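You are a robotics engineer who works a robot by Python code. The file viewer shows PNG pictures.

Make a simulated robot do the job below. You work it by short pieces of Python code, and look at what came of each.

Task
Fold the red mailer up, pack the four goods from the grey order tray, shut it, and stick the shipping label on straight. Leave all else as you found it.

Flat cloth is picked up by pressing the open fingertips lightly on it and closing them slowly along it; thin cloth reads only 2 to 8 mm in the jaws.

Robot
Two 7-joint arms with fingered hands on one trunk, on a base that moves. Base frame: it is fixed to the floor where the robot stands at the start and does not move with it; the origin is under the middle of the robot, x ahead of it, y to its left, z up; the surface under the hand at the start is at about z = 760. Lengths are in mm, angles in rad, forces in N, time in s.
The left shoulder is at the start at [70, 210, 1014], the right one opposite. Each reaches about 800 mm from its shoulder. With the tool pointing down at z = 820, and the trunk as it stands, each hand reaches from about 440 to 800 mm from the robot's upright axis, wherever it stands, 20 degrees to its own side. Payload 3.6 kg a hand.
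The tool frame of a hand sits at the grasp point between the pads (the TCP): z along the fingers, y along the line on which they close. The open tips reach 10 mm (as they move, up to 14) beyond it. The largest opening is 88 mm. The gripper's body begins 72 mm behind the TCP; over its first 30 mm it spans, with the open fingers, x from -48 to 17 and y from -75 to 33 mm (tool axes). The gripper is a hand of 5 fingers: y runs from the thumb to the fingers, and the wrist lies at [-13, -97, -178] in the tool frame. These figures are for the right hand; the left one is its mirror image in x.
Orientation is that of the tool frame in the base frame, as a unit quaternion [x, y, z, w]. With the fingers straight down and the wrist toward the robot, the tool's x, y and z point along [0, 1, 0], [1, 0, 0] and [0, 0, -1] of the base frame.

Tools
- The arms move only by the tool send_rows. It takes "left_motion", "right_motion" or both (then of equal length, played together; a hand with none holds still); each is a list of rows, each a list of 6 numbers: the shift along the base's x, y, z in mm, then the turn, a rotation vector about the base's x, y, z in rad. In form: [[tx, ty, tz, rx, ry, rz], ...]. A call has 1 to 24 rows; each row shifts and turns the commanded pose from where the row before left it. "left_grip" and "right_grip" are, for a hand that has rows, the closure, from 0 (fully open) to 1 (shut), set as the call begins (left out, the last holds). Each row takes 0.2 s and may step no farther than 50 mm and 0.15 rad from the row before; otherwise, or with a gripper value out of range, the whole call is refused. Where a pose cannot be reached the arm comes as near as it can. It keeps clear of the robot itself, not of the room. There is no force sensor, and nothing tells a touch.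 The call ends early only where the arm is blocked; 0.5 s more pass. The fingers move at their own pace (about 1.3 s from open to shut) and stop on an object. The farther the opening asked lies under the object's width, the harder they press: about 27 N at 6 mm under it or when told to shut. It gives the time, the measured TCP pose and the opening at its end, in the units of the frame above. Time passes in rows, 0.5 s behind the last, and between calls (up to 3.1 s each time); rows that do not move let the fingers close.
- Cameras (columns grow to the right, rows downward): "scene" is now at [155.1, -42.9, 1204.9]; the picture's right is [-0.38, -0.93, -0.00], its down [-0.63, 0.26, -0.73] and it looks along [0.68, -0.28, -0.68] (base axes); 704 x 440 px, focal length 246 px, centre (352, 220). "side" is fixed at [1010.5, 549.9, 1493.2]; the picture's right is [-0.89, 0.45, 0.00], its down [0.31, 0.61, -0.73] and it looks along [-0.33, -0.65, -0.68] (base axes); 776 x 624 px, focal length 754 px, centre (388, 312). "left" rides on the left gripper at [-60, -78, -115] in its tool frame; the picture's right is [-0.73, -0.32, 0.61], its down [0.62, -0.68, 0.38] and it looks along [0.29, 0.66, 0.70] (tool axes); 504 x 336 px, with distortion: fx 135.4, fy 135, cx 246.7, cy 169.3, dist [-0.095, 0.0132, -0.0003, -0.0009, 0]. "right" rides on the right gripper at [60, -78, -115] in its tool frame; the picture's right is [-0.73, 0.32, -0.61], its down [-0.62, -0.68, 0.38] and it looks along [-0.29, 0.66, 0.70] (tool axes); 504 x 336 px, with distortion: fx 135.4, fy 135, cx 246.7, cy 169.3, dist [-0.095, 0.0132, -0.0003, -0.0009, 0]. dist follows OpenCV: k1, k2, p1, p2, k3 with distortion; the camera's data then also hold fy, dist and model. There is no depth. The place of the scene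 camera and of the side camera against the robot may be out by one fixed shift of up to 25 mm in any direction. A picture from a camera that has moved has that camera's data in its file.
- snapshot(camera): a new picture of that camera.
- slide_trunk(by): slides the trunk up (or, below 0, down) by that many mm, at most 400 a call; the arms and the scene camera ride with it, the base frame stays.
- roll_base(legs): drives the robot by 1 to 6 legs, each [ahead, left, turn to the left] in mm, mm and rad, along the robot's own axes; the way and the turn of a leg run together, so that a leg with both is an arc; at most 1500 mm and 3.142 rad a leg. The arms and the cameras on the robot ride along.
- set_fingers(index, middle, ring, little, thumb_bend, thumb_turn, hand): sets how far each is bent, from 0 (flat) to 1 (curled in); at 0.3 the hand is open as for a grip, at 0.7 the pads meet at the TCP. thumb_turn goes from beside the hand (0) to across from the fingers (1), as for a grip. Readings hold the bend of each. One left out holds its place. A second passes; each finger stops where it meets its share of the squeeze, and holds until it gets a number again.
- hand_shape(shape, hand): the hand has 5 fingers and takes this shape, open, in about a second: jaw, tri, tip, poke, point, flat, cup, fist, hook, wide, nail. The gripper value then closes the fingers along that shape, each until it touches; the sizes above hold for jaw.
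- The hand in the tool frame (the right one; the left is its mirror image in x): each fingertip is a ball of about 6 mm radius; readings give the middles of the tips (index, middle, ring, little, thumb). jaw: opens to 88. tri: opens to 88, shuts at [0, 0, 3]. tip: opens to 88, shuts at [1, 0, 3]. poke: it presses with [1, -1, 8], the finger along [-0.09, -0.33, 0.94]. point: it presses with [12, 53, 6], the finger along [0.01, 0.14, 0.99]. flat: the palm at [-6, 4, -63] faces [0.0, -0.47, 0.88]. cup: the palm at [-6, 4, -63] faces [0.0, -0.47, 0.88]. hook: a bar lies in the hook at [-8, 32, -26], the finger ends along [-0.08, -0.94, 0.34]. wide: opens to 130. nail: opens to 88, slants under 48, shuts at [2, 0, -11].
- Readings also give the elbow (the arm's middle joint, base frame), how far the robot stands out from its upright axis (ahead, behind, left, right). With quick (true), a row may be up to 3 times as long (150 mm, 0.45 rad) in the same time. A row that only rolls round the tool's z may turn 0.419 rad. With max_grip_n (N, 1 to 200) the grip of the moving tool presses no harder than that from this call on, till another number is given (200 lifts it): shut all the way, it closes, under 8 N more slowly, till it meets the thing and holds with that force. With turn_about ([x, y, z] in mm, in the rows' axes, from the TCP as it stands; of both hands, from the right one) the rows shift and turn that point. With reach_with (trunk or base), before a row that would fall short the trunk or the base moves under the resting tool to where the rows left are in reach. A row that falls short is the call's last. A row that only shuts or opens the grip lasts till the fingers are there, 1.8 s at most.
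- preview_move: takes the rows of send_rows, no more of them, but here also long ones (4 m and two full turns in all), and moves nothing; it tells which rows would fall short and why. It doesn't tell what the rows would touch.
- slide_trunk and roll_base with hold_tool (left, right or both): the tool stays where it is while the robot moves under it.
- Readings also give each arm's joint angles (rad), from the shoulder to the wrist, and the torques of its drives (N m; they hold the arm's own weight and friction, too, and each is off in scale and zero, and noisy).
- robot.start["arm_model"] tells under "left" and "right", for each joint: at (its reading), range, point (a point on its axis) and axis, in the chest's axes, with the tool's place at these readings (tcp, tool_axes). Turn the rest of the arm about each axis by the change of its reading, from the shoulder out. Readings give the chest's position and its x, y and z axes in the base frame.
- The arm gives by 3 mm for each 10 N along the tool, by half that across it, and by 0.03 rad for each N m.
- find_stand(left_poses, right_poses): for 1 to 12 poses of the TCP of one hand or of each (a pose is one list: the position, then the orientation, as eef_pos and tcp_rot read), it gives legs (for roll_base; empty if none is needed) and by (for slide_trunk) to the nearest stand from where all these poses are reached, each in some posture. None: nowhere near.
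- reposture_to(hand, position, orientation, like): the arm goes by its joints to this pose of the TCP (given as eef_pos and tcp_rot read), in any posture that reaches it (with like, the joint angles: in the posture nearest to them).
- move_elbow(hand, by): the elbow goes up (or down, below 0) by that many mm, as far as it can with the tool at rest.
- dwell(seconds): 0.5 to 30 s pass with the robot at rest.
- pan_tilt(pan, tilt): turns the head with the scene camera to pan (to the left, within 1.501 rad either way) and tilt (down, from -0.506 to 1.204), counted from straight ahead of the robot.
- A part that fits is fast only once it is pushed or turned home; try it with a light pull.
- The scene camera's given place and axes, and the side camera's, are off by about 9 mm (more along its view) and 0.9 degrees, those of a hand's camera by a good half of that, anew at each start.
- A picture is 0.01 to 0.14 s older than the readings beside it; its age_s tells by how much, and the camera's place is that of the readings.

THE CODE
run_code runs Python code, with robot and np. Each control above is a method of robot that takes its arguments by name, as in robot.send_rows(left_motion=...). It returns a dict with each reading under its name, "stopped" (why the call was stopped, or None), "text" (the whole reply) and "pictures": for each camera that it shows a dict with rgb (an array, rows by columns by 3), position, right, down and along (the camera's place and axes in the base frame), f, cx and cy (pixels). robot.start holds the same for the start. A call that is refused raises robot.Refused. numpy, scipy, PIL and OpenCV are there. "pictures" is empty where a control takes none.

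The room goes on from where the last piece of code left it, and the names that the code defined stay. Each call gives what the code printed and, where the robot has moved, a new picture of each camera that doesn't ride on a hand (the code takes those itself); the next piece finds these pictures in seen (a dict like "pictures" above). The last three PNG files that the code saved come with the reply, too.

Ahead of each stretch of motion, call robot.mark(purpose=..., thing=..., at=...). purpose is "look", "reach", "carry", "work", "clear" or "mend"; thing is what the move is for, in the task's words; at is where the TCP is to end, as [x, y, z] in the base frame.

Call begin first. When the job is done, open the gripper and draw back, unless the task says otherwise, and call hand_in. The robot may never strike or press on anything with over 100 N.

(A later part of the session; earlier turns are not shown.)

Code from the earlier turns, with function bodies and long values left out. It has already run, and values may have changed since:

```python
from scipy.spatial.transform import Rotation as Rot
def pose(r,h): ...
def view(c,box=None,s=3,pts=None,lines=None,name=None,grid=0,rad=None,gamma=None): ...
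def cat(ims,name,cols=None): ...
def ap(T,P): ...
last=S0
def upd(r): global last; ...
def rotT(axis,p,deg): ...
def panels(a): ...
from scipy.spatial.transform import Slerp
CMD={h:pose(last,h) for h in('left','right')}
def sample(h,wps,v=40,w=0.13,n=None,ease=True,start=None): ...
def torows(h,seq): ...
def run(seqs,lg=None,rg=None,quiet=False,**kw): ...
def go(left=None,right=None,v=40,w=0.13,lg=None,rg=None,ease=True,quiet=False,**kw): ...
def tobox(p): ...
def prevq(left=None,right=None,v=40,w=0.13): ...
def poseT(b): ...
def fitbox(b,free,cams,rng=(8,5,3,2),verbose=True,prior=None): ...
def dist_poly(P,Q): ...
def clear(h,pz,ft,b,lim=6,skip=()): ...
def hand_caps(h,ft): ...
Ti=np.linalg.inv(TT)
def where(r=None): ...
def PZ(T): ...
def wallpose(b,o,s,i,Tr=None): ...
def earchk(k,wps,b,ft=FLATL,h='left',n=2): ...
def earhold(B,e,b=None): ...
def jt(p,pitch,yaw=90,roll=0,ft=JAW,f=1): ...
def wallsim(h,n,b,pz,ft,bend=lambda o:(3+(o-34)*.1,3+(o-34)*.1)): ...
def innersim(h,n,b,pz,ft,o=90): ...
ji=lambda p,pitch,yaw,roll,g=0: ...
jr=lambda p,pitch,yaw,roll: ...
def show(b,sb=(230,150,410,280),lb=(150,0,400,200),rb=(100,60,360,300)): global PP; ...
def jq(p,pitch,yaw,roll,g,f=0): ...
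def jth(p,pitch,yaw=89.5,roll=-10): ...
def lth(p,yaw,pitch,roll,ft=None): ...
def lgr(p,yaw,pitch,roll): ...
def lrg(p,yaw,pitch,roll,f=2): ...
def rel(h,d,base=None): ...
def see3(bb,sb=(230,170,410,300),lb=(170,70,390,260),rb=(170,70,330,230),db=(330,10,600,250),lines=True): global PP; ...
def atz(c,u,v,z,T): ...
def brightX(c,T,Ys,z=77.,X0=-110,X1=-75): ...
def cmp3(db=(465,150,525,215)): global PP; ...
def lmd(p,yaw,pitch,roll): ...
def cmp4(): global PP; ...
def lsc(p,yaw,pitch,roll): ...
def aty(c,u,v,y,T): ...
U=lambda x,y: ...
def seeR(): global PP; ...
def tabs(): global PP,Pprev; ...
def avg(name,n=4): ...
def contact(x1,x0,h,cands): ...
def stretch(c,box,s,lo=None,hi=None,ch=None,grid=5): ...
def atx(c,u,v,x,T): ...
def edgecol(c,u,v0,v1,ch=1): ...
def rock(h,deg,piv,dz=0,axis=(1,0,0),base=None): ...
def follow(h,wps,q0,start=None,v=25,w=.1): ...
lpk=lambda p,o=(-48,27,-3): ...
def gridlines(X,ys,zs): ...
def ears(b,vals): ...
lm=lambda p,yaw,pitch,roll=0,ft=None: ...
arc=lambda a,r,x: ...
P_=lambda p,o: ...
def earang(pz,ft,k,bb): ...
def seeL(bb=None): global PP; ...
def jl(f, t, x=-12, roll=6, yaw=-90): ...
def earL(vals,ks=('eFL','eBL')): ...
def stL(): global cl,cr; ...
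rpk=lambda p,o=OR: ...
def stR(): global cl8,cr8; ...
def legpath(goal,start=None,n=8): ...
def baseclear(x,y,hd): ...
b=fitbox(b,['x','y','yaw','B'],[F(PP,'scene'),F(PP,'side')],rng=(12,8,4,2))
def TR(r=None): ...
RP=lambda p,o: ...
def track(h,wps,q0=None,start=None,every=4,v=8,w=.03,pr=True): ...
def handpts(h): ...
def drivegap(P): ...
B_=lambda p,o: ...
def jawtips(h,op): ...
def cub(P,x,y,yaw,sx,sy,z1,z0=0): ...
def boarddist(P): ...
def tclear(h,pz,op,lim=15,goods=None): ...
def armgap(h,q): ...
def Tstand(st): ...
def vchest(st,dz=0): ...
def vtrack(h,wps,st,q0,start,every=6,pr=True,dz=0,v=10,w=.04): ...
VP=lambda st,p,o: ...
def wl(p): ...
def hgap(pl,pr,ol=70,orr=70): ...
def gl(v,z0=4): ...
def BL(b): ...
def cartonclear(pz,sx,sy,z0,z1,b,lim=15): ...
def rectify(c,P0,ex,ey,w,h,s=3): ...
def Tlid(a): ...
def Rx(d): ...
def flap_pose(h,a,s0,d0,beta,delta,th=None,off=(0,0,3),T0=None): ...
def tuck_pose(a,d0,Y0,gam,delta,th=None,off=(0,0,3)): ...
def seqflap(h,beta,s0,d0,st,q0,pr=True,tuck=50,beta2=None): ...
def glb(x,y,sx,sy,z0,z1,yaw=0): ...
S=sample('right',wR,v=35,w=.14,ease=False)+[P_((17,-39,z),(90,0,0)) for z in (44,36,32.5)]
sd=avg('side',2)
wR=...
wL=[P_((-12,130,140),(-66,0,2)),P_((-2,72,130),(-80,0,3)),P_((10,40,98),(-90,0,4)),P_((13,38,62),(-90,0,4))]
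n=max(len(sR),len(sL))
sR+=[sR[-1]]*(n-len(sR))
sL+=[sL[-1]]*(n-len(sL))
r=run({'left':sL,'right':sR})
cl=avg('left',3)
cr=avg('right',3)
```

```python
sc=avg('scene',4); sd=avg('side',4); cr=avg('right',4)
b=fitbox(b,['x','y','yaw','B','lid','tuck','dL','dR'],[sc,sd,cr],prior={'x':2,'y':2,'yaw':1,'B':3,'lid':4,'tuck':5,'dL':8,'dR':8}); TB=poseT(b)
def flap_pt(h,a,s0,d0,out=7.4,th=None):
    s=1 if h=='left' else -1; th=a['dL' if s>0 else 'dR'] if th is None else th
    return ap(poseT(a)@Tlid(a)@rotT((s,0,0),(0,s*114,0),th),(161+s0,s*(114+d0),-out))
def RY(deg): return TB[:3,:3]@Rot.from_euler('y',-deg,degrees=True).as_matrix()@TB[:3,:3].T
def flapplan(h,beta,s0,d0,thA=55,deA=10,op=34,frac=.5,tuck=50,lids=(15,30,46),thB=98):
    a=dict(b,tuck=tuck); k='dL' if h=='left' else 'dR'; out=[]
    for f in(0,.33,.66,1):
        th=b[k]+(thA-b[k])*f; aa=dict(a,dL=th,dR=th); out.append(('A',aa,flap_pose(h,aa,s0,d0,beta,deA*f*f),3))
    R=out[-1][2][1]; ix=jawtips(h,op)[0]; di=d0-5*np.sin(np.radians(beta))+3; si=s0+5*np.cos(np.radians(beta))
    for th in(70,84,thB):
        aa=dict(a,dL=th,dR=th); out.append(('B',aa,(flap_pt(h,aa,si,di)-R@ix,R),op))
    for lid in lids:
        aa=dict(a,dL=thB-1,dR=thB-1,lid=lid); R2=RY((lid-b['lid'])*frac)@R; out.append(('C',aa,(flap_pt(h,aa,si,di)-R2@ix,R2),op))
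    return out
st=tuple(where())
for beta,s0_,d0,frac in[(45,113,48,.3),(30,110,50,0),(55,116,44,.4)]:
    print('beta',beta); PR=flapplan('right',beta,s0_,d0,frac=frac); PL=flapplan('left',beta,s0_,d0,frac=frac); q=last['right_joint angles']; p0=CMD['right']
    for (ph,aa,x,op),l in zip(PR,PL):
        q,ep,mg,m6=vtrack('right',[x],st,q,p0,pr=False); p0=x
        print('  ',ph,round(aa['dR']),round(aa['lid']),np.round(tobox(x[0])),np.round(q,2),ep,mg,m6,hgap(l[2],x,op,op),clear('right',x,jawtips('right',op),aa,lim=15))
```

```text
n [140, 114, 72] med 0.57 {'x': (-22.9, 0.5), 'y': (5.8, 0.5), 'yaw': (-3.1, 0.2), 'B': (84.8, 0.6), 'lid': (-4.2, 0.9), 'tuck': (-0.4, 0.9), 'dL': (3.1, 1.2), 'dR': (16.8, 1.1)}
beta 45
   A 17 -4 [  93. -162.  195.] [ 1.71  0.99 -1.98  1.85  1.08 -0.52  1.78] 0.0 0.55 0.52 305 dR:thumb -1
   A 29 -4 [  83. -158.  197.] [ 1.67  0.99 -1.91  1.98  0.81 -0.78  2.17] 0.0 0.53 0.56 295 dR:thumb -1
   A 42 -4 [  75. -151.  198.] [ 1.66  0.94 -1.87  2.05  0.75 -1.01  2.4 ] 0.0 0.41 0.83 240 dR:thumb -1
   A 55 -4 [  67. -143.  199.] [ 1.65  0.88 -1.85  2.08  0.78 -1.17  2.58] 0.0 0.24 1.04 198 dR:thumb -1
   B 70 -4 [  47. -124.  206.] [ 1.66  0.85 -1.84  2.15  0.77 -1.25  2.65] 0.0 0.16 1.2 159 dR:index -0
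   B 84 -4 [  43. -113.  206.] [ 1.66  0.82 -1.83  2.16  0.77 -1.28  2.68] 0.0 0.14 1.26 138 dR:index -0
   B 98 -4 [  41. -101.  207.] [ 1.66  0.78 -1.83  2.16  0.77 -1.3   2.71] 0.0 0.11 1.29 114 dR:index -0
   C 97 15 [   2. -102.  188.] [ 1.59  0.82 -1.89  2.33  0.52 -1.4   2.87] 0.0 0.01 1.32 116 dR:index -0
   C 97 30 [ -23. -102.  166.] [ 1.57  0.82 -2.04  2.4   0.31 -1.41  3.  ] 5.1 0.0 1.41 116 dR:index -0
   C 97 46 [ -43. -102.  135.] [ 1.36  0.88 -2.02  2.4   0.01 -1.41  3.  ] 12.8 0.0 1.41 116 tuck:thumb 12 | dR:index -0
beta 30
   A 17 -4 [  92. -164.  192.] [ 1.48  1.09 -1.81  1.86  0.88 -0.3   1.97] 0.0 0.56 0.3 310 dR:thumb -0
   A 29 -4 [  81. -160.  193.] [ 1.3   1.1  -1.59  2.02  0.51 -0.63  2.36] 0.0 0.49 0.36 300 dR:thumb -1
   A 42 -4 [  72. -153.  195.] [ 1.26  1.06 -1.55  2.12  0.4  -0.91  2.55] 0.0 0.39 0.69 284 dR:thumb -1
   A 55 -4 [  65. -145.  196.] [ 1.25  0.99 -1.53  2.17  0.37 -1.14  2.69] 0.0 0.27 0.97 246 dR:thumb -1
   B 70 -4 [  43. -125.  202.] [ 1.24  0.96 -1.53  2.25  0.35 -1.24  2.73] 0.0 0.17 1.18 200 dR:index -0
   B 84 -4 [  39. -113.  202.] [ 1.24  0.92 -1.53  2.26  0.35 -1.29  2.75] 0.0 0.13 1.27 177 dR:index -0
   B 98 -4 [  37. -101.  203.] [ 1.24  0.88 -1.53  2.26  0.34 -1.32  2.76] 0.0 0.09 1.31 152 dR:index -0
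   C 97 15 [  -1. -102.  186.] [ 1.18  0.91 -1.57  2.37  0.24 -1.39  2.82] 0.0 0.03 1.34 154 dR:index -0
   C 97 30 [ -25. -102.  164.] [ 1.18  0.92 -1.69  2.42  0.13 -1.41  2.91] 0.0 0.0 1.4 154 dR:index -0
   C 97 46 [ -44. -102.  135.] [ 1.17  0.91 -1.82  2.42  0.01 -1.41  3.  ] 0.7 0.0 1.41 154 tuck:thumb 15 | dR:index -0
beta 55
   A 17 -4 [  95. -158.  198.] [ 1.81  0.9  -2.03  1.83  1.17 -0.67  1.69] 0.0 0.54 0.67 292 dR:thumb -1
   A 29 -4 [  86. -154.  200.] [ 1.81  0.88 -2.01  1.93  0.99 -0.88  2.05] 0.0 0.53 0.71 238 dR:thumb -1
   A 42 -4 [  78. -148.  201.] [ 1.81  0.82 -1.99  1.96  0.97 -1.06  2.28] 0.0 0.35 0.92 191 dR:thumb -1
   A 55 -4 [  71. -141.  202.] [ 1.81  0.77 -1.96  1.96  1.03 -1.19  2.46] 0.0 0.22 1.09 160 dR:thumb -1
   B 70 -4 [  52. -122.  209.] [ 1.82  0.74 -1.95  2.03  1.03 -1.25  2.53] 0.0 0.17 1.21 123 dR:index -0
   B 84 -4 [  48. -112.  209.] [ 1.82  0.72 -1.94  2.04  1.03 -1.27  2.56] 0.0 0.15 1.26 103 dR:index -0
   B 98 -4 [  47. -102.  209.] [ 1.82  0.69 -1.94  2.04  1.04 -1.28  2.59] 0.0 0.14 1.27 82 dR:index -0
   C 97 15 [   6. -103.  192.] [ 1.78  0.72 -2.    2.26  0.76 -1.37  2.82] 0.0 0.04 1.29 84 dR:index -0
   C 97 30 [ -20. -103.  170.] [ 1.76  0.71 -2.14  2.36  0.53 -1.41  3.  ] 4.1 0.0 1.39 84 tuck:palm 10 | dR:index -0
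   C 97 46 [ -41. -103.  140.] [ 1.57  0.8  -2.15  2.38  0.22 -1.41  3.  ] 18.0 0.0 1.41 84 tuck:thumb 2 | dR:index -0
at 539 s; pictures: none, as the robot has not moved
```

```python
def RZ(deg): return Rot.from_euler('z',deg,degrees=True).as_matrix()
def flapplan(h,beta,s0,d0,thA=55,deA=10,op=44,frac=0,back=(10,25),tuck=52,lids=(15,30,46),thB=98,b0=None):
    b0=b0 or b; a=dict(b0,tuck=tuck); k='dL' if h=='left' else 'dR'; s=1 if h=='left' else -1; out=[]
    for f in(0,.33,.66,1):
        th=b0[k]+(thA-b0[k])*f; aa=dict(a,dL=th,dR=th); out.append(('A',aa,flap_pose(h,aa,s0,d0,beta,deA*f*f),3))
    R0=out[-1][2][1]; ix=jawtips(h,op)[0]; di=d0-5*np.sin(np.radians(beta))+2; si=s0+5*np.cos(np.radians(beta))
    for i,th in enumerate((70,84,thB)):
        aa=dict(a,dL=th,dR=th); R=RZ(-s*back[0]*(i+1)/3)@R0; out.append(('B',aa,(flap_pt(h,aa,si,di)-R@ix,R),op))
    for i,lid in enumerate(lids):
        aa=dict(a,dL=thB-1,dR=thB-1,lid=lid); R2=RY((lid-b0['lid'])*frac)@RZ(-s*(back[0]+(back[1]-back[0])*(i+1)/len(lids)))@R0; out.append(('C',aa,(flap_pt(h,aa,si,di)-R2@ix,R2),op))
    return out
for beta,s0_,d0,frac,back in[(35,112,49,0,(10,25)),(35,112,49,.3,(12,30)),(45,113,48,.3,(12,30))]:
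    print('beta',beta); PR=flapplan('right',beta,s0_,d0,frac=frac,back=back); PL=flapplan('left',beta,s0_,d0,frac=frac,back=back); q=last['right_joint angles']; p0=CMD['right']
    for (ph,aa,x,op),l in zip(PR,PL):
        q,ep,mg,m6=vtrack('right',[x],st,q,p0,pr=False); p0=x
        N,P,Rr=hand_caps('right',jawtips('right',op)); Pb=tobox(x[0]+P@x[1].T); d=dist_poly(Pb,panels(aa)['dR'])-Rr-1.3
        print('  ',ph,round(aa['dR']),round(aa['lid']),np.round(tobox(x[0])),np.round(q,2),ep,mg,hgap(l[2],x,op,op),clear('right',x,jawtips('right',op),aa,lim=22,skip=('dR',)),{n:round(d[N==n].min()) for n in('middle','ring','thumb','palm')})
```

```text
beta 35
   A 17 -4 [  93. -163.  194.] [ 1.58  1.06 -1.89  1.86  0.96 -0.37  1.89] 0.0 0.55 308  {'middle': 0, 'ring': 0, 'thumb': -1, 'palm': 22}
   A 29 -4 [  82. -159.  195.] [ 1.46  1.07 -1.73  2.01  0.61 -0.68  2.3 ] 0.0 0.5 298  {'middle': 0, 'ring': 0, 'thumb': -1, 'palm': 22}
   A 42 -4 [  73. -152.  197.] [ 1.43  1.03 -1.69  2.1   0.52 -0.95  2.51] 0.0 0.41 282  {'middle': 0, 'ring': 0, 'thumb': -1, 'palm': 23}
   A 55 -4 [  66. -144.  198.] [ 1.42  0.96 -1.67  2.15  0.51 -1.16  2.67] 0.0 0.26 230  {'middle': -1, 'ring': 0, 'thumb': -1, 'palm': 24}
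   B 70 -4 [  42. -122.  205.] [ 1.43  0.95 -1.67  2.23  0.51 -1.19  2.67] 0.0 0.22 189  {'middle': 2, 'ring': 6, 'thumb': 33, 'palm': 27}
   B 84 -4 [  37. -112.  206.] [ 1.43  0.95 -1.67  2.24  0.52 -1.16  2.64] 0.0 0.24 172  {'middle': 4, 'ring': 11, 'thumb': 27, 'palm': 32}
   B 98 -4 [  34. -102.  206.] [ 1.43  0.94 -1.67  2.23  0.53 -1.11  2.6 ] 0.0 0.28 154  {'middle': 5, 'ring': 15, 'thumb': 24, 'palm': 37}
   C 97 15 [  -5. -105.  189.] [ 1.39  1.03 -1.71  2.35  0.45 -1.06  2.58] 0.0 0.17 164  {'middle': 6, 'ring': 17, 'thumb': 22, 'palm': 40}
   C 97 30 [ -31. -107.  168.] [ 1.34  1.1  -1.76  2.39  0.37 -0.96  2.55] 0.0 0.13 172  {'middle': 7, 'ring': 18, 'thumb': 21, 'palm': 38}
   C 97 46 [ -52. -110.  139.] [ 1.27  1.14 -1.8   2.38  0.26 -0.84  2.52] 0.0 0.13 181 tuck:thumb 20 {'middle': 8, 'ring': 20, 'thumb': 24, 'palm': 33}
beta 35
   A 17 -4 [  93. -163.  194.] [ 1.58  1.06 -1.89  1.86  0.96 -0.37  1.89] 0.0 0.55 308  {'middle': 0, 'ring': 0, 'thumb': -1, 'palm': 22}
   A 29 -4 [  82. -159.  195.] [ 1.46  1.07 -1.73  2.01  0.61 -0.68  2.3 ] 0.0 0.5 298  {'middle': 0, 'ring': 0, 'thumb': -1, 'palm': 22}
   A 42 -4 [  73. -152.  197.] [ 1.43  1.03 -1.69  2.1   0.52 -0.95  2.51] 0.0 0.41 282  {'middle': 0, 'ring': 0, 'thumb': -1, 'palm': 23}
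   A 55 -4 [  66. -144.  198.] [ 1.42  0.96 -1.67  2.15  0.51 -1.16  2.67] 0.0 0.26 230  {'middle': -1, 'ring': 0, 'thumb': -1, 'palm': 24}
   B 70 -4 [  42. -122.  205.] [ 1.43  0.96 -1.67  2.23  0.51 -1.18  2.66] 0.0 0.24 190  {'middle': 2, 'ring': 6, 'thumb': 33, 'palm': 28}
   B 84 -4 [  36. -113.  206.] [ 1.43  0.96 -1.67  2.24  0.53 -1.13  2.61] 0.0 0.26 174  {'middle': 4, 'ring': 12, 'thumb': 27, 'palm': 32}
   B 98 -4 [  34. -103.  206.] [ 1.44  0.96 -1.68  2.23  0.55 -1.07  2.56] 0.0 0.28 157  {'middle': 6, 'ring': 16, 'thumb': 24, 'palm': 38}
   C 97 15 [  -6. -106.  187.] [ 1.34  1.07 -1.73  2.36  0.28 -0.99  2.59] 0.0 0.16 169  {'middle': 6, 'ring': 17, 'thumb': 23, 'palm': 40}
   C 97 30 [ -32. -109.  163.] [ 1.23  1.14 -1.77  2.39  0.03 -0.88  2.6 ] 0.0 0.13 180  {'middle': 7, 'ring': 19, 'thumb': 21, 'palm': 40}
   C 97 46 [ -52. -112.  132.] [ 1.1   1.17 -1.8   2.35 -0.26 -0.76  2.65] 0.0 0.13 191  {'middle': 8, 'ring': 20, 'thumb': 22, 'palm': 38}
beta 45
   A 17 -4 [  93. -162.  195.] [ 1.71  0.99 -1.98  1.85  1.08 -0.52  1.78] 0.0 0.55 305  {'middle': 0, 'ring': 0, 'thumb': -1, 'palm': 23}
   A 29 -4 [  83. -158.  197.] [ 1.67  0.99 -1.91  1.98  0.81 -0.78  2.17] 0.0 0.53 295  {'middle': 0, 'ring': 0, 'thumb': -1, 'palm': 23}
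   A 42 -4 [  75. -151.  198.] [ 1.66  0.94 -1.87  2.05  0.75 -1.01  2.4 ] 0.0 0.41 240  {'middle': 0, 'ring': 0, 'thumb': -1, 'palm': 23}
   A 55 -4 [  67. -143.  199.] [ 1.65  0.88 -1.85  2.08  0.78 -1.17  2.58] 0.0 0.24 198  {'middle': -1, 'ring': 0, 'thumb': -1, 'palm': 25}
   B 70 -4 [  44. -121.  207.] [ 1.67  0.87 -1.84  2.16  0.78 -1.2   2.59] 0.0 0.22 164  {'middle': 2, 'ring': 7, 'thumb': 33, 'palm': 28}
   B 84 -4 [  38. -113.  207.] [ 1.67  0.88 -1.84  2.17  0.78 -1.15  2.54] 0.0 0.24 156  {'middle': 5, 'ring': 14, 'thumb': 26, 'palm': 33}
   B 98 -4 [  36. -103.  208.] [ 1.68  0.87 -1.85  2.16  0.8  -1.11  2.48] 0.0 0.28 146  {'middle': 7, 'ring': 18, 'thumb': 23, 'palm': 37}
   C 97 15 [  -4. -106.  189.] [ 1.6   0.98 -1.9   2.33  0.53 -1.07  2.52] 0.0 0.18 168  {'middle': 8, 'ring': 20, 'thumb': 21, 'palm': 38}
   C 97 30 [ -31. -109.  166.] [ 1.51  1.04 -1.96  2.4   0.29 -1.01  2.52] 0.0 0.12 179  {'middle': 9, 'ring': 22, 'thumb': 20, 'palm': 36}
   C 97 46 [ -51. -112.  135.] [ 1.39  1.09 -2.01  2.4   0.   -0.93  2.53] 0.0 0.11 190  {'middle': 9, 'ring': 23, 'thumb': 21, 'palm': 33}
at 539 s; pictures: none, as the robot has not moved
```

```python
BETA=38; S0=112; D0=49
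def bgap(h,pz,op):
    N,P,Rr=hand_caps(h,jawtips(h,op)); return round((boarddist(ap(Ti,pz[0]+P@pz[1].T))-Rr).min())
preL=flap_pose('left',b,S0+33,D0+45,BETA,0)
wL=[P_((11,42,104),(-88,0,3)),P_((-4,125,150),(-60,0,-10)),P_((35,212,205),(-22,-4,-38)),preL]
wR=[tuck_pose(b,50,-60,35,0)]
sL=sample('left',wL,v=40,w=.14); sR=sample('right',wR,v=20); sR=[CMD['right']]*(len(sL)-len(sR))+sR
for a,c in zip(sL,sR): print(np.round(tobox(a[0])),np.round(tobox(c[0])),bgap('left',a,66),clear('left',a,jawtips('left',66),b,lim=20),'//',clear('right',c,jawtips('right',30),b,lim=20))
q=track('left',wL+[flap_pose('left',b,S0,D0,BETA,0)],every=8); print(q,armgap('left',q[0])); print(robot.preview_move(left_motion=torows('left',sL),right_motion=torows('right',sR))['text'][:60])
```

```text
[14. 40. 50.] [136. -94. 336.] 170  // 
[12. 41. 89.] [136. -94. 336.] 174  // 
[  9.  55. 111.] [136. -94. 336.] 165  // 
[  5.  75. 123.] [136. -94. 336.] 147  // 
[  1.  96. 134.] [136. -94. 336.] 132  // 
[ -3. 117. 146.] [136. -94. 336.] 120  // 
[  0. 134. 156.] [136. -94. 336.] 104  // 
[  7. 149. 165.] [136. -94. 336.] 87  // 
[ 13. 164. 174.] [136. -94. 336.] 73  // 
[ 20. 178. 184.] [136. -94. 336.] 63 dL:little 19 // 
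[ 26. 193. 193.] [136. -94. 336.] 57 dL:middle 19 | board:wristj 26 // 
[ 33. 208. 202.] [136. -94. 336.] 45 board:wrist 21 // 
[ 47. 212. 208.] [136. -94. 336.] 36 dL:index 17 | board:wrist 17 // 
[ 64. 211. 213.] [134. -88. 328.] 31 dL:index 6 | board:wrist 16 // tuck:thumb 19
[ 82. 211. 218.] [130. -78. 312.] 27 dL:index 15 | board:wrist 17 // tuck:thumb 12
[ 99. 210. 223.] [126. -67. 297.] 25 board:wrist 19 // tuck:thumb 12
[107. 210. 225.] [124. -62. 289.] 25 board:wrist 20 // tuck:thumb 13
0 [500.  40.  39.] ep  0 mg 0.69 [ 1.37  0.56 -1.87  1.53  1.87 -0.61 -0.86]
8 [496.  42. 102.] ep  0 mg 0.70 [ 1.51  0.61 -1.87  1.66  1.87 -0.67 -0.72]
16 [490.  78. 124.] ep  0 mg 0.67 [ 1.57  0.74 -1.9   1.75  1.87 -0.66 -0.51]
24 [483. 115. 144.] ep  0 mg 0.64 [ 1.64  0.87 -1.93  1.83  1.87 -0.66 -0.31]
32 [489. 144. 162.] ep  0 mg 0.66 [ 1.65  0.97 -1.9   1.81  1.98 -0.68 -0.23]
40 [501. 170. 178.] ep  0 mg 0.69 [ 1.64  1.04 -1.87  1.76  2.11 -0.7  -0.18]
48 [512. 197. 195.] ep  0 mg 0.64 [ 1.64  1.1  -1.85  1.7   2.22 -0.72 -0.09]
56 [531. 212. 208.] ep  0 mg 0.58 [ 1.64  1.12 -1.85  1.65  2.28 -0.69  0.04]
64 [562. 212. 217.] ep  0 mg 0.58 [ 1.66  1.1  -1.89  1.62  2.28 -0.58  0.26]
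72 [592. 211. 225.] ep  0 mg 0.60 [ 1.72  1.06 -1.97  1.59  2.24 -0.45  0.53]
79 [589. 166. 192.] ep  0 mg 0.49 [ 1.71  0.96 -2.07  1.64  2.16 -0.29  0.65]
(array([ 1.71,  0.96, -2.07,  1.64,  2.16, -0.29,  0.65]), np.float64(0.0), np.float64(0.49)) ('elb', array([-213.,  465.,  416.]), 'board', 33, 'cab', 898)
every row is in reach
left fingertips at the last pose, as n
at 539 s; pictures: scene, side
```

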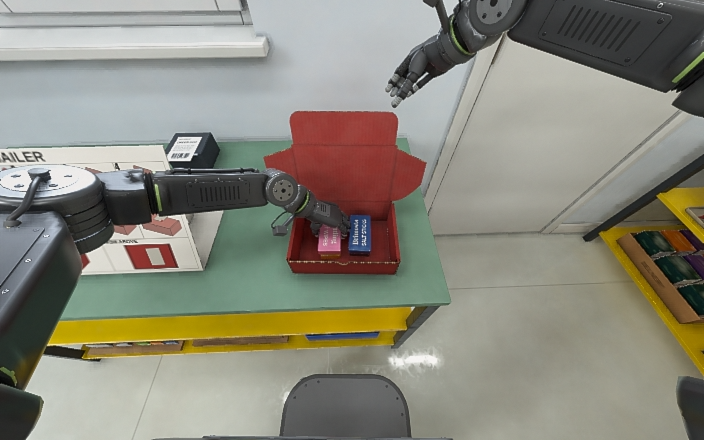

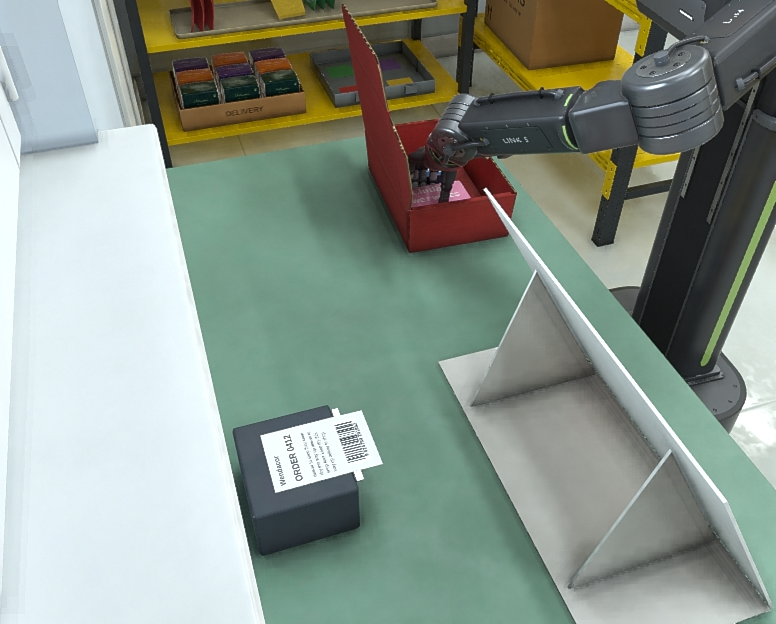

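```python
BETA=46; S0=113; D0=48
preL=flap_pose('left',b,S0+46,D0+42,BETA,0)
wL=[P_((11,42,104),(-88,0,3)),P_((-4,120,160),(-60,0,-10)),P_((35,200,226),(-22,-4,-33)),preL]
sL=sample('left',wL,v=42,w=.145); sR=sample('right',wR,v=20); sR=[CMD['right']]*(len(sL)-len(sR))+sR
g1=[bgap('left',a,66) for a in sL]; c1=[clear('left',a,jawtips('left',66),b,lim=11) for a in sL]; print(g1,c1)
q=track('left',wL,pr=False); print(q,armgap('left',q[0]))
assert min(g1)>35 and not any('dL' in c for c in c1)
robot.mark(purpose='clear',thing='pink carton (goods): let go',at=wl(CMD['left'][0]))
r=upd(robot.send_rows(left_motion=[[0,0,0,0,0,0]],left_grip=.28)); print(r['left_opening'],r['clock'])
robot.mark(purpose='reach',thing='tuck of the red mailer\'s lid',at=wl(sR[-1][0]))
r=run({'left':sL,'right':sR},rg=.65)
cl=avg('left',3); cr=avg('right',3); sc=avg('scene',3)
cat([view(cl,(130,70,400,300),s=3,lines=BL(b)),view(cr,(110,70,380,300),s=3,lines=BL(b))],'a.png'); view(sc,(230,60,470,300),s=4,name='b.png')
```

```text
[170, 175, 164, 148, 135, 125, 112, 99, 91, 86, 75, 66, 59, 54, 52, 52] ['', '', '', '', '', '', '', '', '', '', '', '', 'dL:middle 11', '', '', '']
(array([ 1.83,  1.01, -2.02,  1.61,  2.03, -0.54,  0.72]), np.float64(0.0), np.float64(0.55)) ('elb', array([-228.,  476.,  437.]), 'board', 68, 'cab', 898)
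Traceback (most recent call last):
  File "code354", line 7, in <module>
    assert min(g1)>35 and not any('dL' in c for c in c1)
           ^^^^^^^^^^^^^^^^^^^^^^^^^^^^^^^^^^^^^^^^^^^^^
AssertionError
at 539 s; pictures: none, as the robot has not moved
```

```python
wL=[P_((11,42,104),(-88,0,3)),P_((-4,120,160),(-60,0,-10)),P_((35,206,231),(-22,-4,-33)),preL]
sL=sample('left',wL,v=42,w=.145); sR=sample('right',wR,v=20); sR=[CMD['right']]*(len(sL)-len(sR))+sR
g1=[bgap('left',a,66) for a in sL]; c1=[clear('left',a,jawtips('left',66),b,lim=11) for a in sL]; print(g1,c1)
assert min(g1)>35 and not any('dL' in c for c in c1)
robot.mark(purpose='clear',thing='pink carton (goods): let go',at=wl(CMD['left'][0]))
r=upd(robot.send_rows(left_motion=[[0,0,0,0,0,0]],left_grip=.28)); print(r['left_opening'],r['clock'])
robot.mark(purpose='reach',thing='tuck of the red mailer\'s lid',at=wl(sR[-1][0]))
r=run({'left':sL,'right':sR},rg=.65)
cl=avg('left',3); cr=avg('right',3); sc=avg('scene',3)
cat([view(cl,(130,70,400,300),s=3,lines=BL(b)),view(cr,(110,70,380,300),s=3,lines=BL(b))],'a.png'); view(sc,(230,60,470,300),s=4,name='b.png')
```

```text
[170, 175, 164, 148, 135, 125, 112, 99, 91, 85, 73, 64, 58, 54, 52, 52] ['', '', '', '', '', '', '', '', '', '', '', '', '', '', '', '']
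63.4 541.1
left tcp(box) [109.49 205.98 237.99] err [-0.56  0.03 -1.  ] rot err [-0.  0. -0.] open 62.9 q [1.815, 1.023, -1.998, 1.616, 2.019, -0.546, 0.716] tau [13.5, -3.05, 7.33, -0.3, 0.14, 0.5, -0.04]
right tcp(box) [125.85 -61.88 289.09] err [ 2.15 -0.16  0.36] rot err [-0.01  0.   -0.  ] open 30.4 q [1.864, 0.646, -1.871, 1.55, 1.709, -0.737, 1.159] tau [13.07, 1.38, 5.97, -1.87, -0.04, 0.6, -0.01]
at 546 s; pictures: scene, side, a.png, b.png
```

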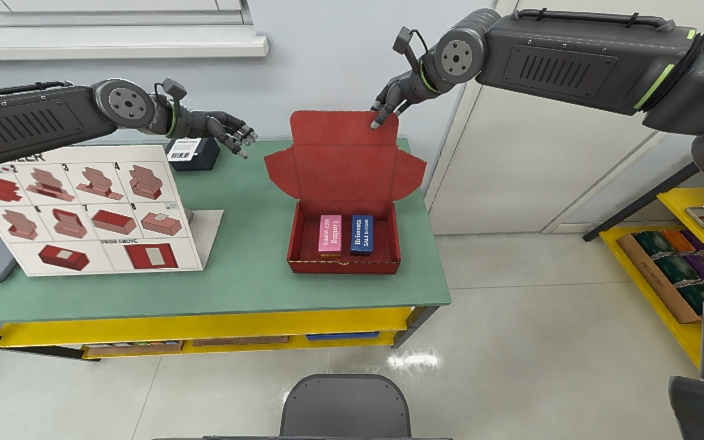

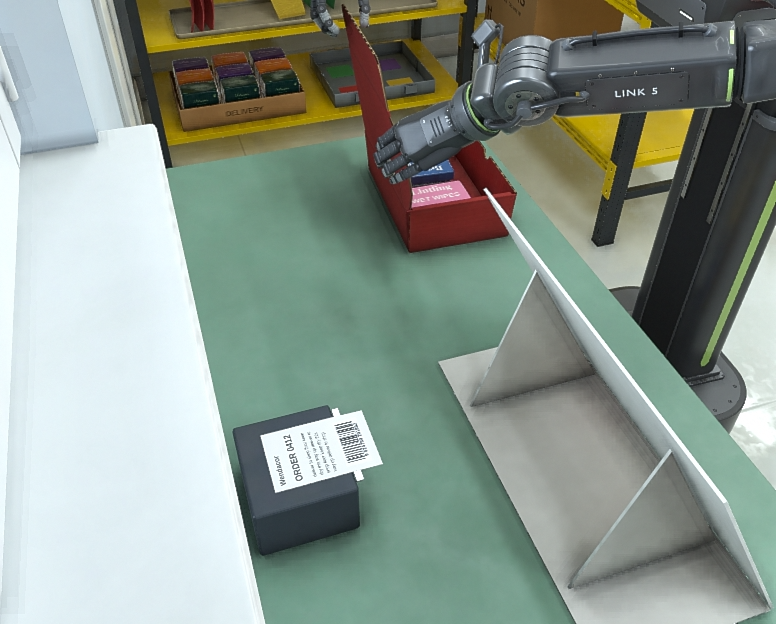

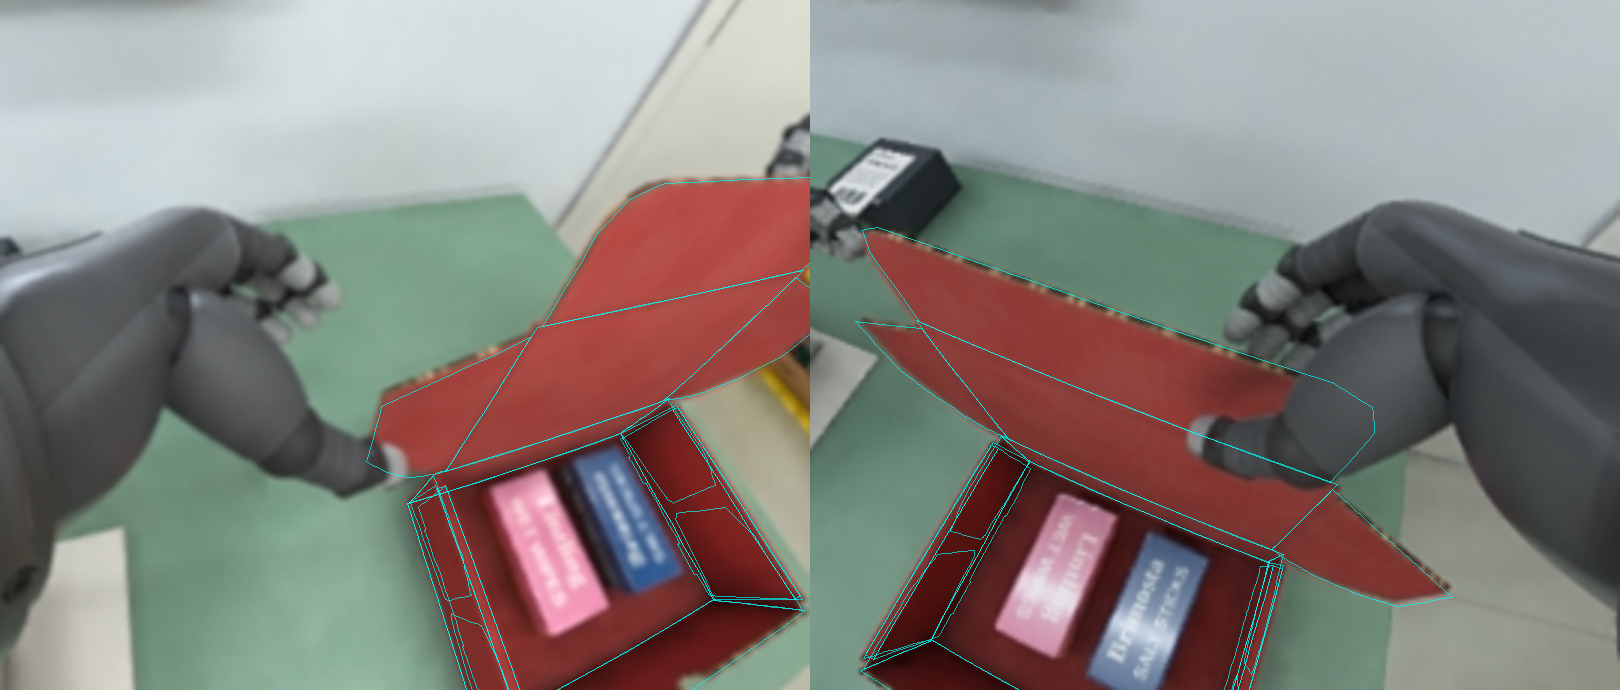

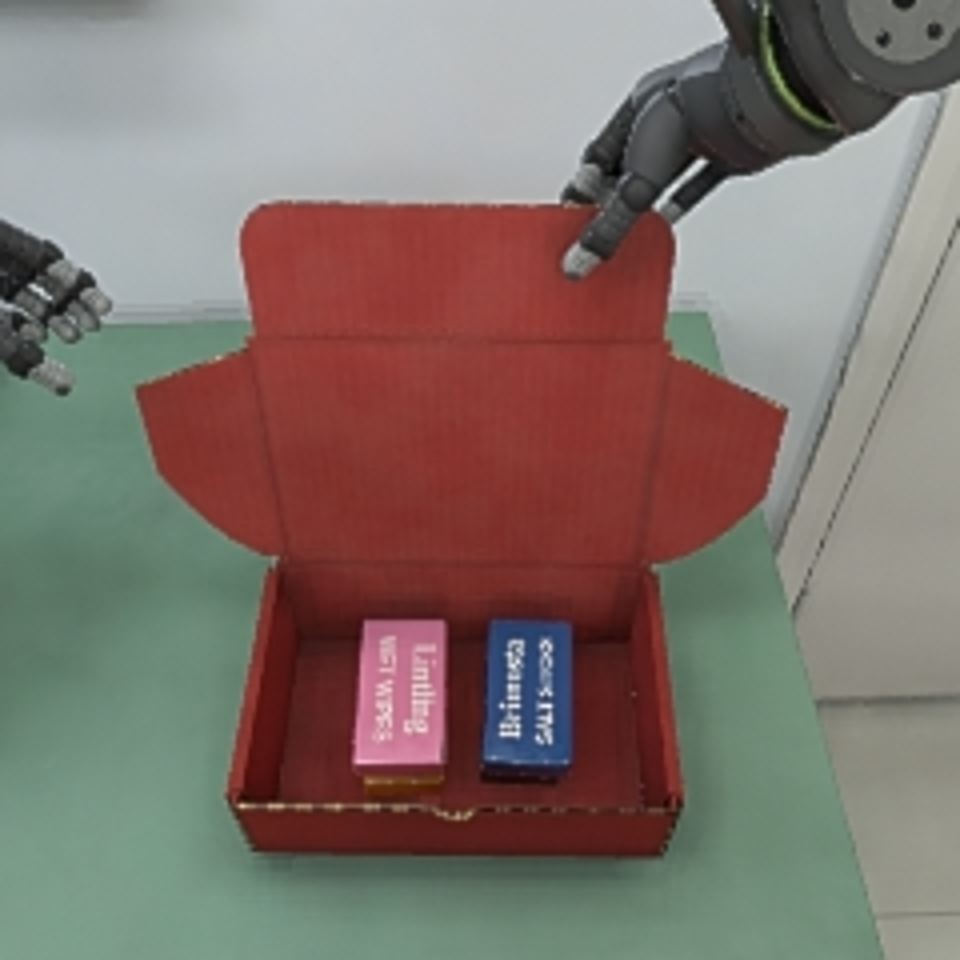

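```python
sd=avg('side',3)
b=fitbox(b,['x','y','yaw','B','lid','tuck','dL','dR'],[sc,sd,cr,cl],prior={'x':2,'y':2,'yaw':1,'B':3,'lid':4,'tuck':5,'dL':8,'dR':8}); TB=poseT(b)
Tt=poseT(b)@Tlid(b)@rotT((0,-1,0),(321,0,0),b['tuck']); pin=ap(np.linalg.inv(Tt),pose(last,'right')[0]+pose(last,'right')[1]@[0,0,3]); print('pinch in tuck frame',pin-[321,0,0])
wps=[tuck_pose(b,50,-60,35,22*(max(th-30,0)/80)**1.0,th) for th in np.linspace(b['tuck'],110,12)[1:]]
print(track('right',wps,every=12)); print(prevq(right=wps))
```

```text
n [173, 102, 92, 142] med 0.53 {'x': (-20.9, 0.4), 'y': (6.4, 0.3), 'yaw': (-3.3, 0.2), 'B': (86.0, 0.6), 'lid': (-5.3, 0.8), 'tuck': (0.1, 0.9), 'dL': (1.1, 1.0), 'dR': (14.6, 0.9)}
pinch in tuck frame [ 50.54 -60.58  -2.88]
0 [608. -61. 289.] ep  0 mg 0.69 [ 1.87  0.66 -1.88  1.58  1.67 -0.71  1.18]
12 [589. -60. 288.] ep  0 mg 0.61 [ 1.83  0.8  -1.89  1.91  0.85 -0.58  1.74]
24 [570. -60. 280.] ep  0 mg 0.42 [ 1.54  0.91 -1.72  2.09  0.11 -0.66  1.99]
36 [554. -60. 262.] ep  0 mg 0.39 [ 1.24  0.94 -1.61  2.12 -0.57 -0.69  2.13]
48 [548. -60. 240.] ep  0 mg 0.51 [ 1.04  0.9  -1.58  2.   -1.24 -0.77  2.33]
54 [549. -60. 229.] ep  0 mg 0.55 [ 1.    0.86 -1.61  1.89 -1.51 -0.86  2.41]
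(array([ 1.  ,  0.86, -1.61,  1.89, -1.51, -0.86,  2.41]), np.float64(0.0), np.float64(0.39))
14 rows: every row is in reach
at 546 s; pictures: scene, side
```

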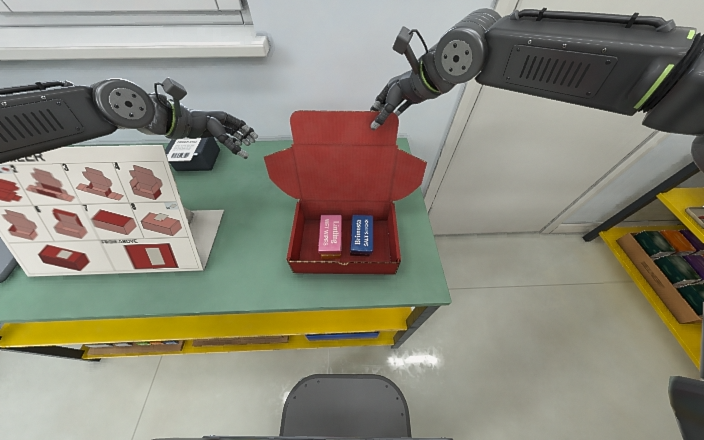

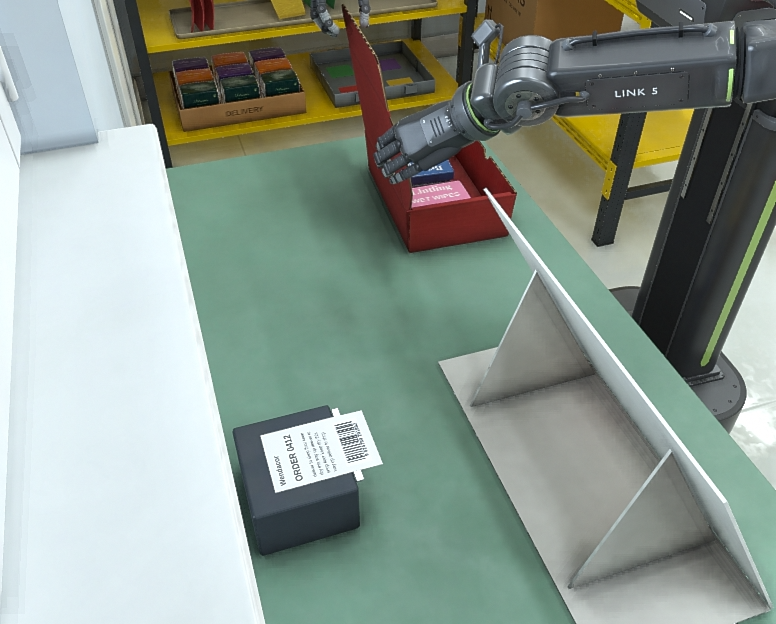

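```python
robot.mark(purpose='work',thing='tuck of the lid: fold',at=wl(wps[-1][0]))
r=upd(robot.send_rows(right_motion=[[0,0,0,0,0,0]],right_grip=1.0,max_grip_n=20)); print(r['clock'],r['right_opening'],r['right_fingertips'])
r=go(right=wps,v=30,w=.13); print(r['right_fingertips'])
cl=avg('left',3); cr=avg('right',3); sc=avg('scene',3); sd=avg('side',3); bb=dict(b,tuck=110)
cat([view(cl,(180,40,450,270),s=3,lines=BL(bb)),view(sd,(310,0,540,270),s=2.55,lines=BL(bb))],'a.png'); view(sc,(230,60,470,300),s=4,name='b.png',lines=BL(bb))
```

```text
547.4 0.0 [[5.5, 3.7, 3.1], [-8.7, 4.5, 1.8], [-23.3, 4.0, 0.8], [-36.5, 3.2, -10.7], [0.3, -5.6, 2.0]]
right tcp(box) [ 60.18 -62.83 231.19] err [-0.99 -1.23  2.6 ] rot err [-0.   -0.01 -0.  ] open 0.0 q [1.014, 0.859, -1.627, 1.899, -1.51, -0.874, 2.407] tau [5.58, 2.89, 1.29, 0.89, 0.35, 1.35, 0.2]
[[6.2, 6.6, 4.8], [-8.4, 7.3, 2.7], [-24.5, 5.2, 1.2], [-37.0, 2.4, -10.3], [3.5, -2.8, 1.5]]
at 551 s; pictures: scene, side, a.png, b.png
```

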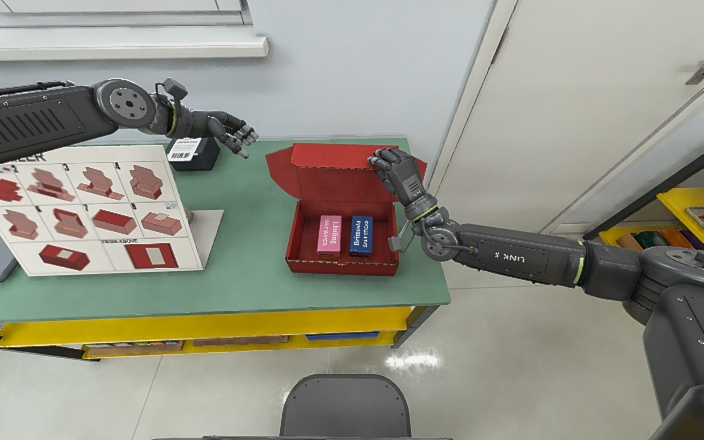

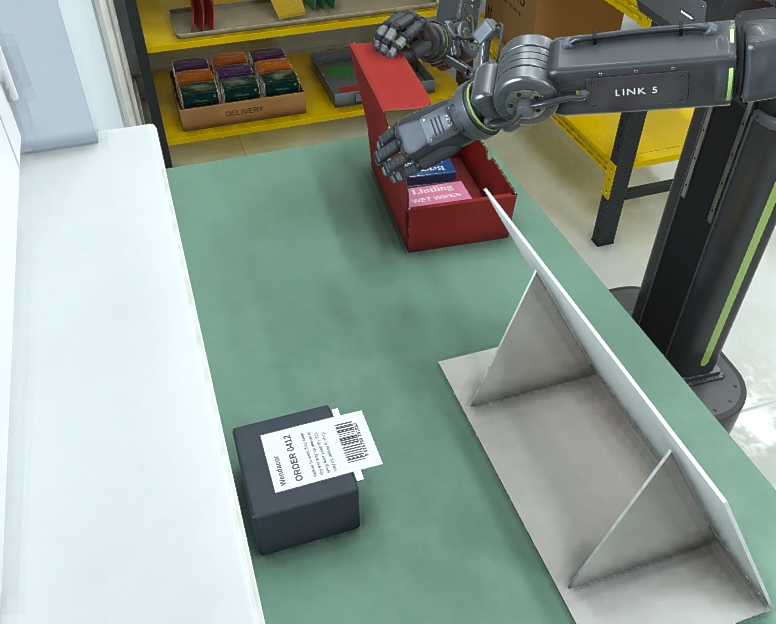

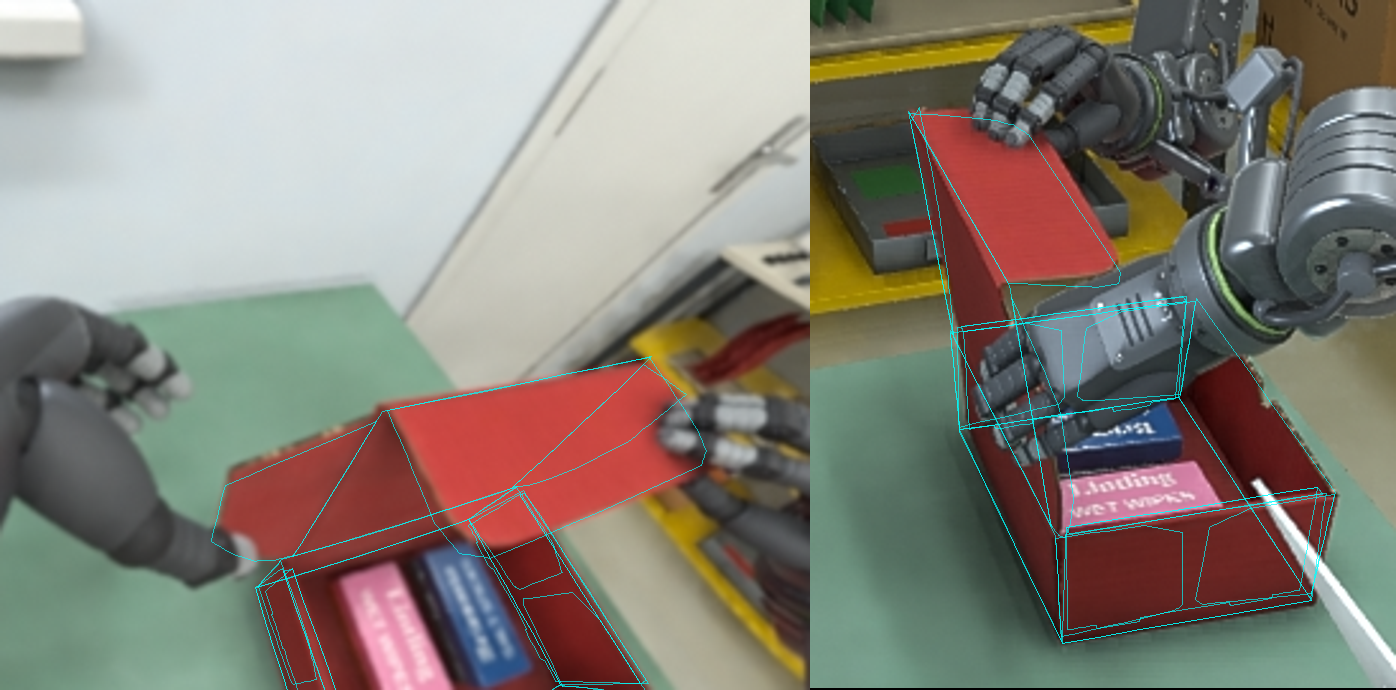

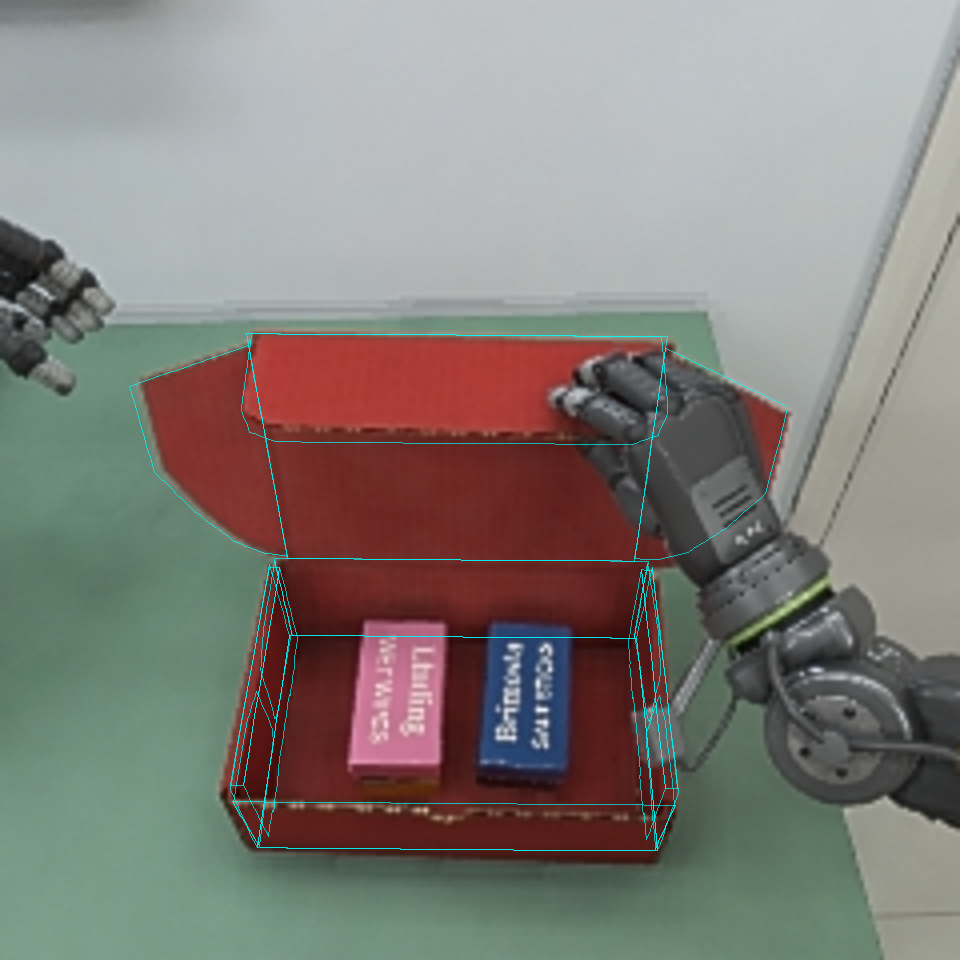

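```python
b2=fitbox(dict(b,tuck=104),['x','y','yaw','B','lid','tuck','dL','dR'],[sc,sd,cl],prior={'x':5,'y':5,'yaw':2,'B':3,'lid':4,'tuck':8,'dL':4,'dR':4})
b=dict(b2,tuck=48); TB=poseT(b)
p,R=CMD['right']; w1=(p-48*R[:,2]+[0,0,8],R); preR=flap_pose('right',b,S0+44,D0+44,BETA,0)
Rm=Slerp([0,1],Rot.from_matrix([R,preR[1]]))(.55).as_matrix()
wR=[w1,(ap(TB,(22,-180,246)),Rm),preR]
sR=sample('right',wR,v=36,w=.14)
for c in sR: print(np.round(tobox(c[0])),clear('right',c,jawtips('right',44),b,lim=22),'//',clear('right',c,jawtips('right',44),dict(b,tuck=80),lim=22))
print(track('right',wR+[flap_pose('right',b,S0,D0,BETA,0)],every=8)); print(prevq(right=wR))
```

```text
n [146, 82, 144] med 0.32 {'x': (-23.7, 0.3), 'y': (9.0, 0.3), 'yaw': (-5.2, 0.2), 'B': (84.3, 0.6), 'lid': (-3.6, 0.8), 'tuck': (100.8, 1.3), 'dL': (1.8, 1.2), 'dR': (15.1, 2.0)}
[ 53. -71. 235.] tuck:little 8 // tuck:index -4
[ 28. -89. 247.]  // tuck:middle 9
[  27. -102.  247.]  // tuck:middle 9
[  26. -116.  247.]  // tuck:middle 11
[  25. -129.  247.]  // tuck:index 17
[  24. -142.  247.]  // 
[  24. -155.  246.]  // 
[  23. -169.  246.]  // 
[  24. -181.  246.]  // 
[  36. -185.  245.]  // 
[  48. -189.  244.]  // 
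[  60. -194.  243.]  // 
[  72. -198.  242.]  // 
[  85. -203.  241.]  // 
[  91. -205.  240.]  // 
0 [543. -64. 232.] ep  0 mg 0.54 [ 1.01  0.88 -1.63  1.92 -1.5  -0.87  2.41]
8 [509. -94. 247.] ep  0 mg 0.40 [ 1.    1.04 -1.62  2.11 -1.41 -0.86  2.36]
16 [ 507. -117.  247.] ep  0 mg 0.29 [ 1.03  1.13 -1.6   2.22 -1.12 -0.81  2.33]
24 [ 504. -141.  247.] ep  0 mg 0.22 [ 1.09  1.22 -1.59  2.3  -0.8  -0.75  2.3 ]
32 [ 502. -165.  246.] ep  0 mg 0.17 [ 1.19  1.31 -1.6   2.34 -0.43 -0.67  2.23]
40 [ 511. -181.  245.] ep  0 mg 0.21 [ 1.33  1.33 -1.63  2.3   0.03 -0.61  2.07]
48 [ 533. -190.  243.] ep  0 mg 0.33 [ 1.49  1.28 -1.69  2.18  0.53 -0.59  1.86]
56 [ 555. -198.  241.] ep  0 mg 0.50 [ 1.62  1.2  -1.74  2.02  1.02 -0.62  1.63]
64 [ 571. -189.  224.] ep  0 mg 0.63 [ 1.62  1.1  -1.76  1.89  1.22 -0.65  1.57]
69 [ 574. -162.  195.] ep  0 mg 0.64 [ 1.55  1.03 -1.77  1.87  1.07 -0.63  1.71]
(array([ 1.55,  1.03, -1.77,  1.87,  1.07, -0.63,  1.71]), np.float64(0.0), np.float64(0.17))
16 rows: every row is in reach
at 551 s; pictures: scene, side
```

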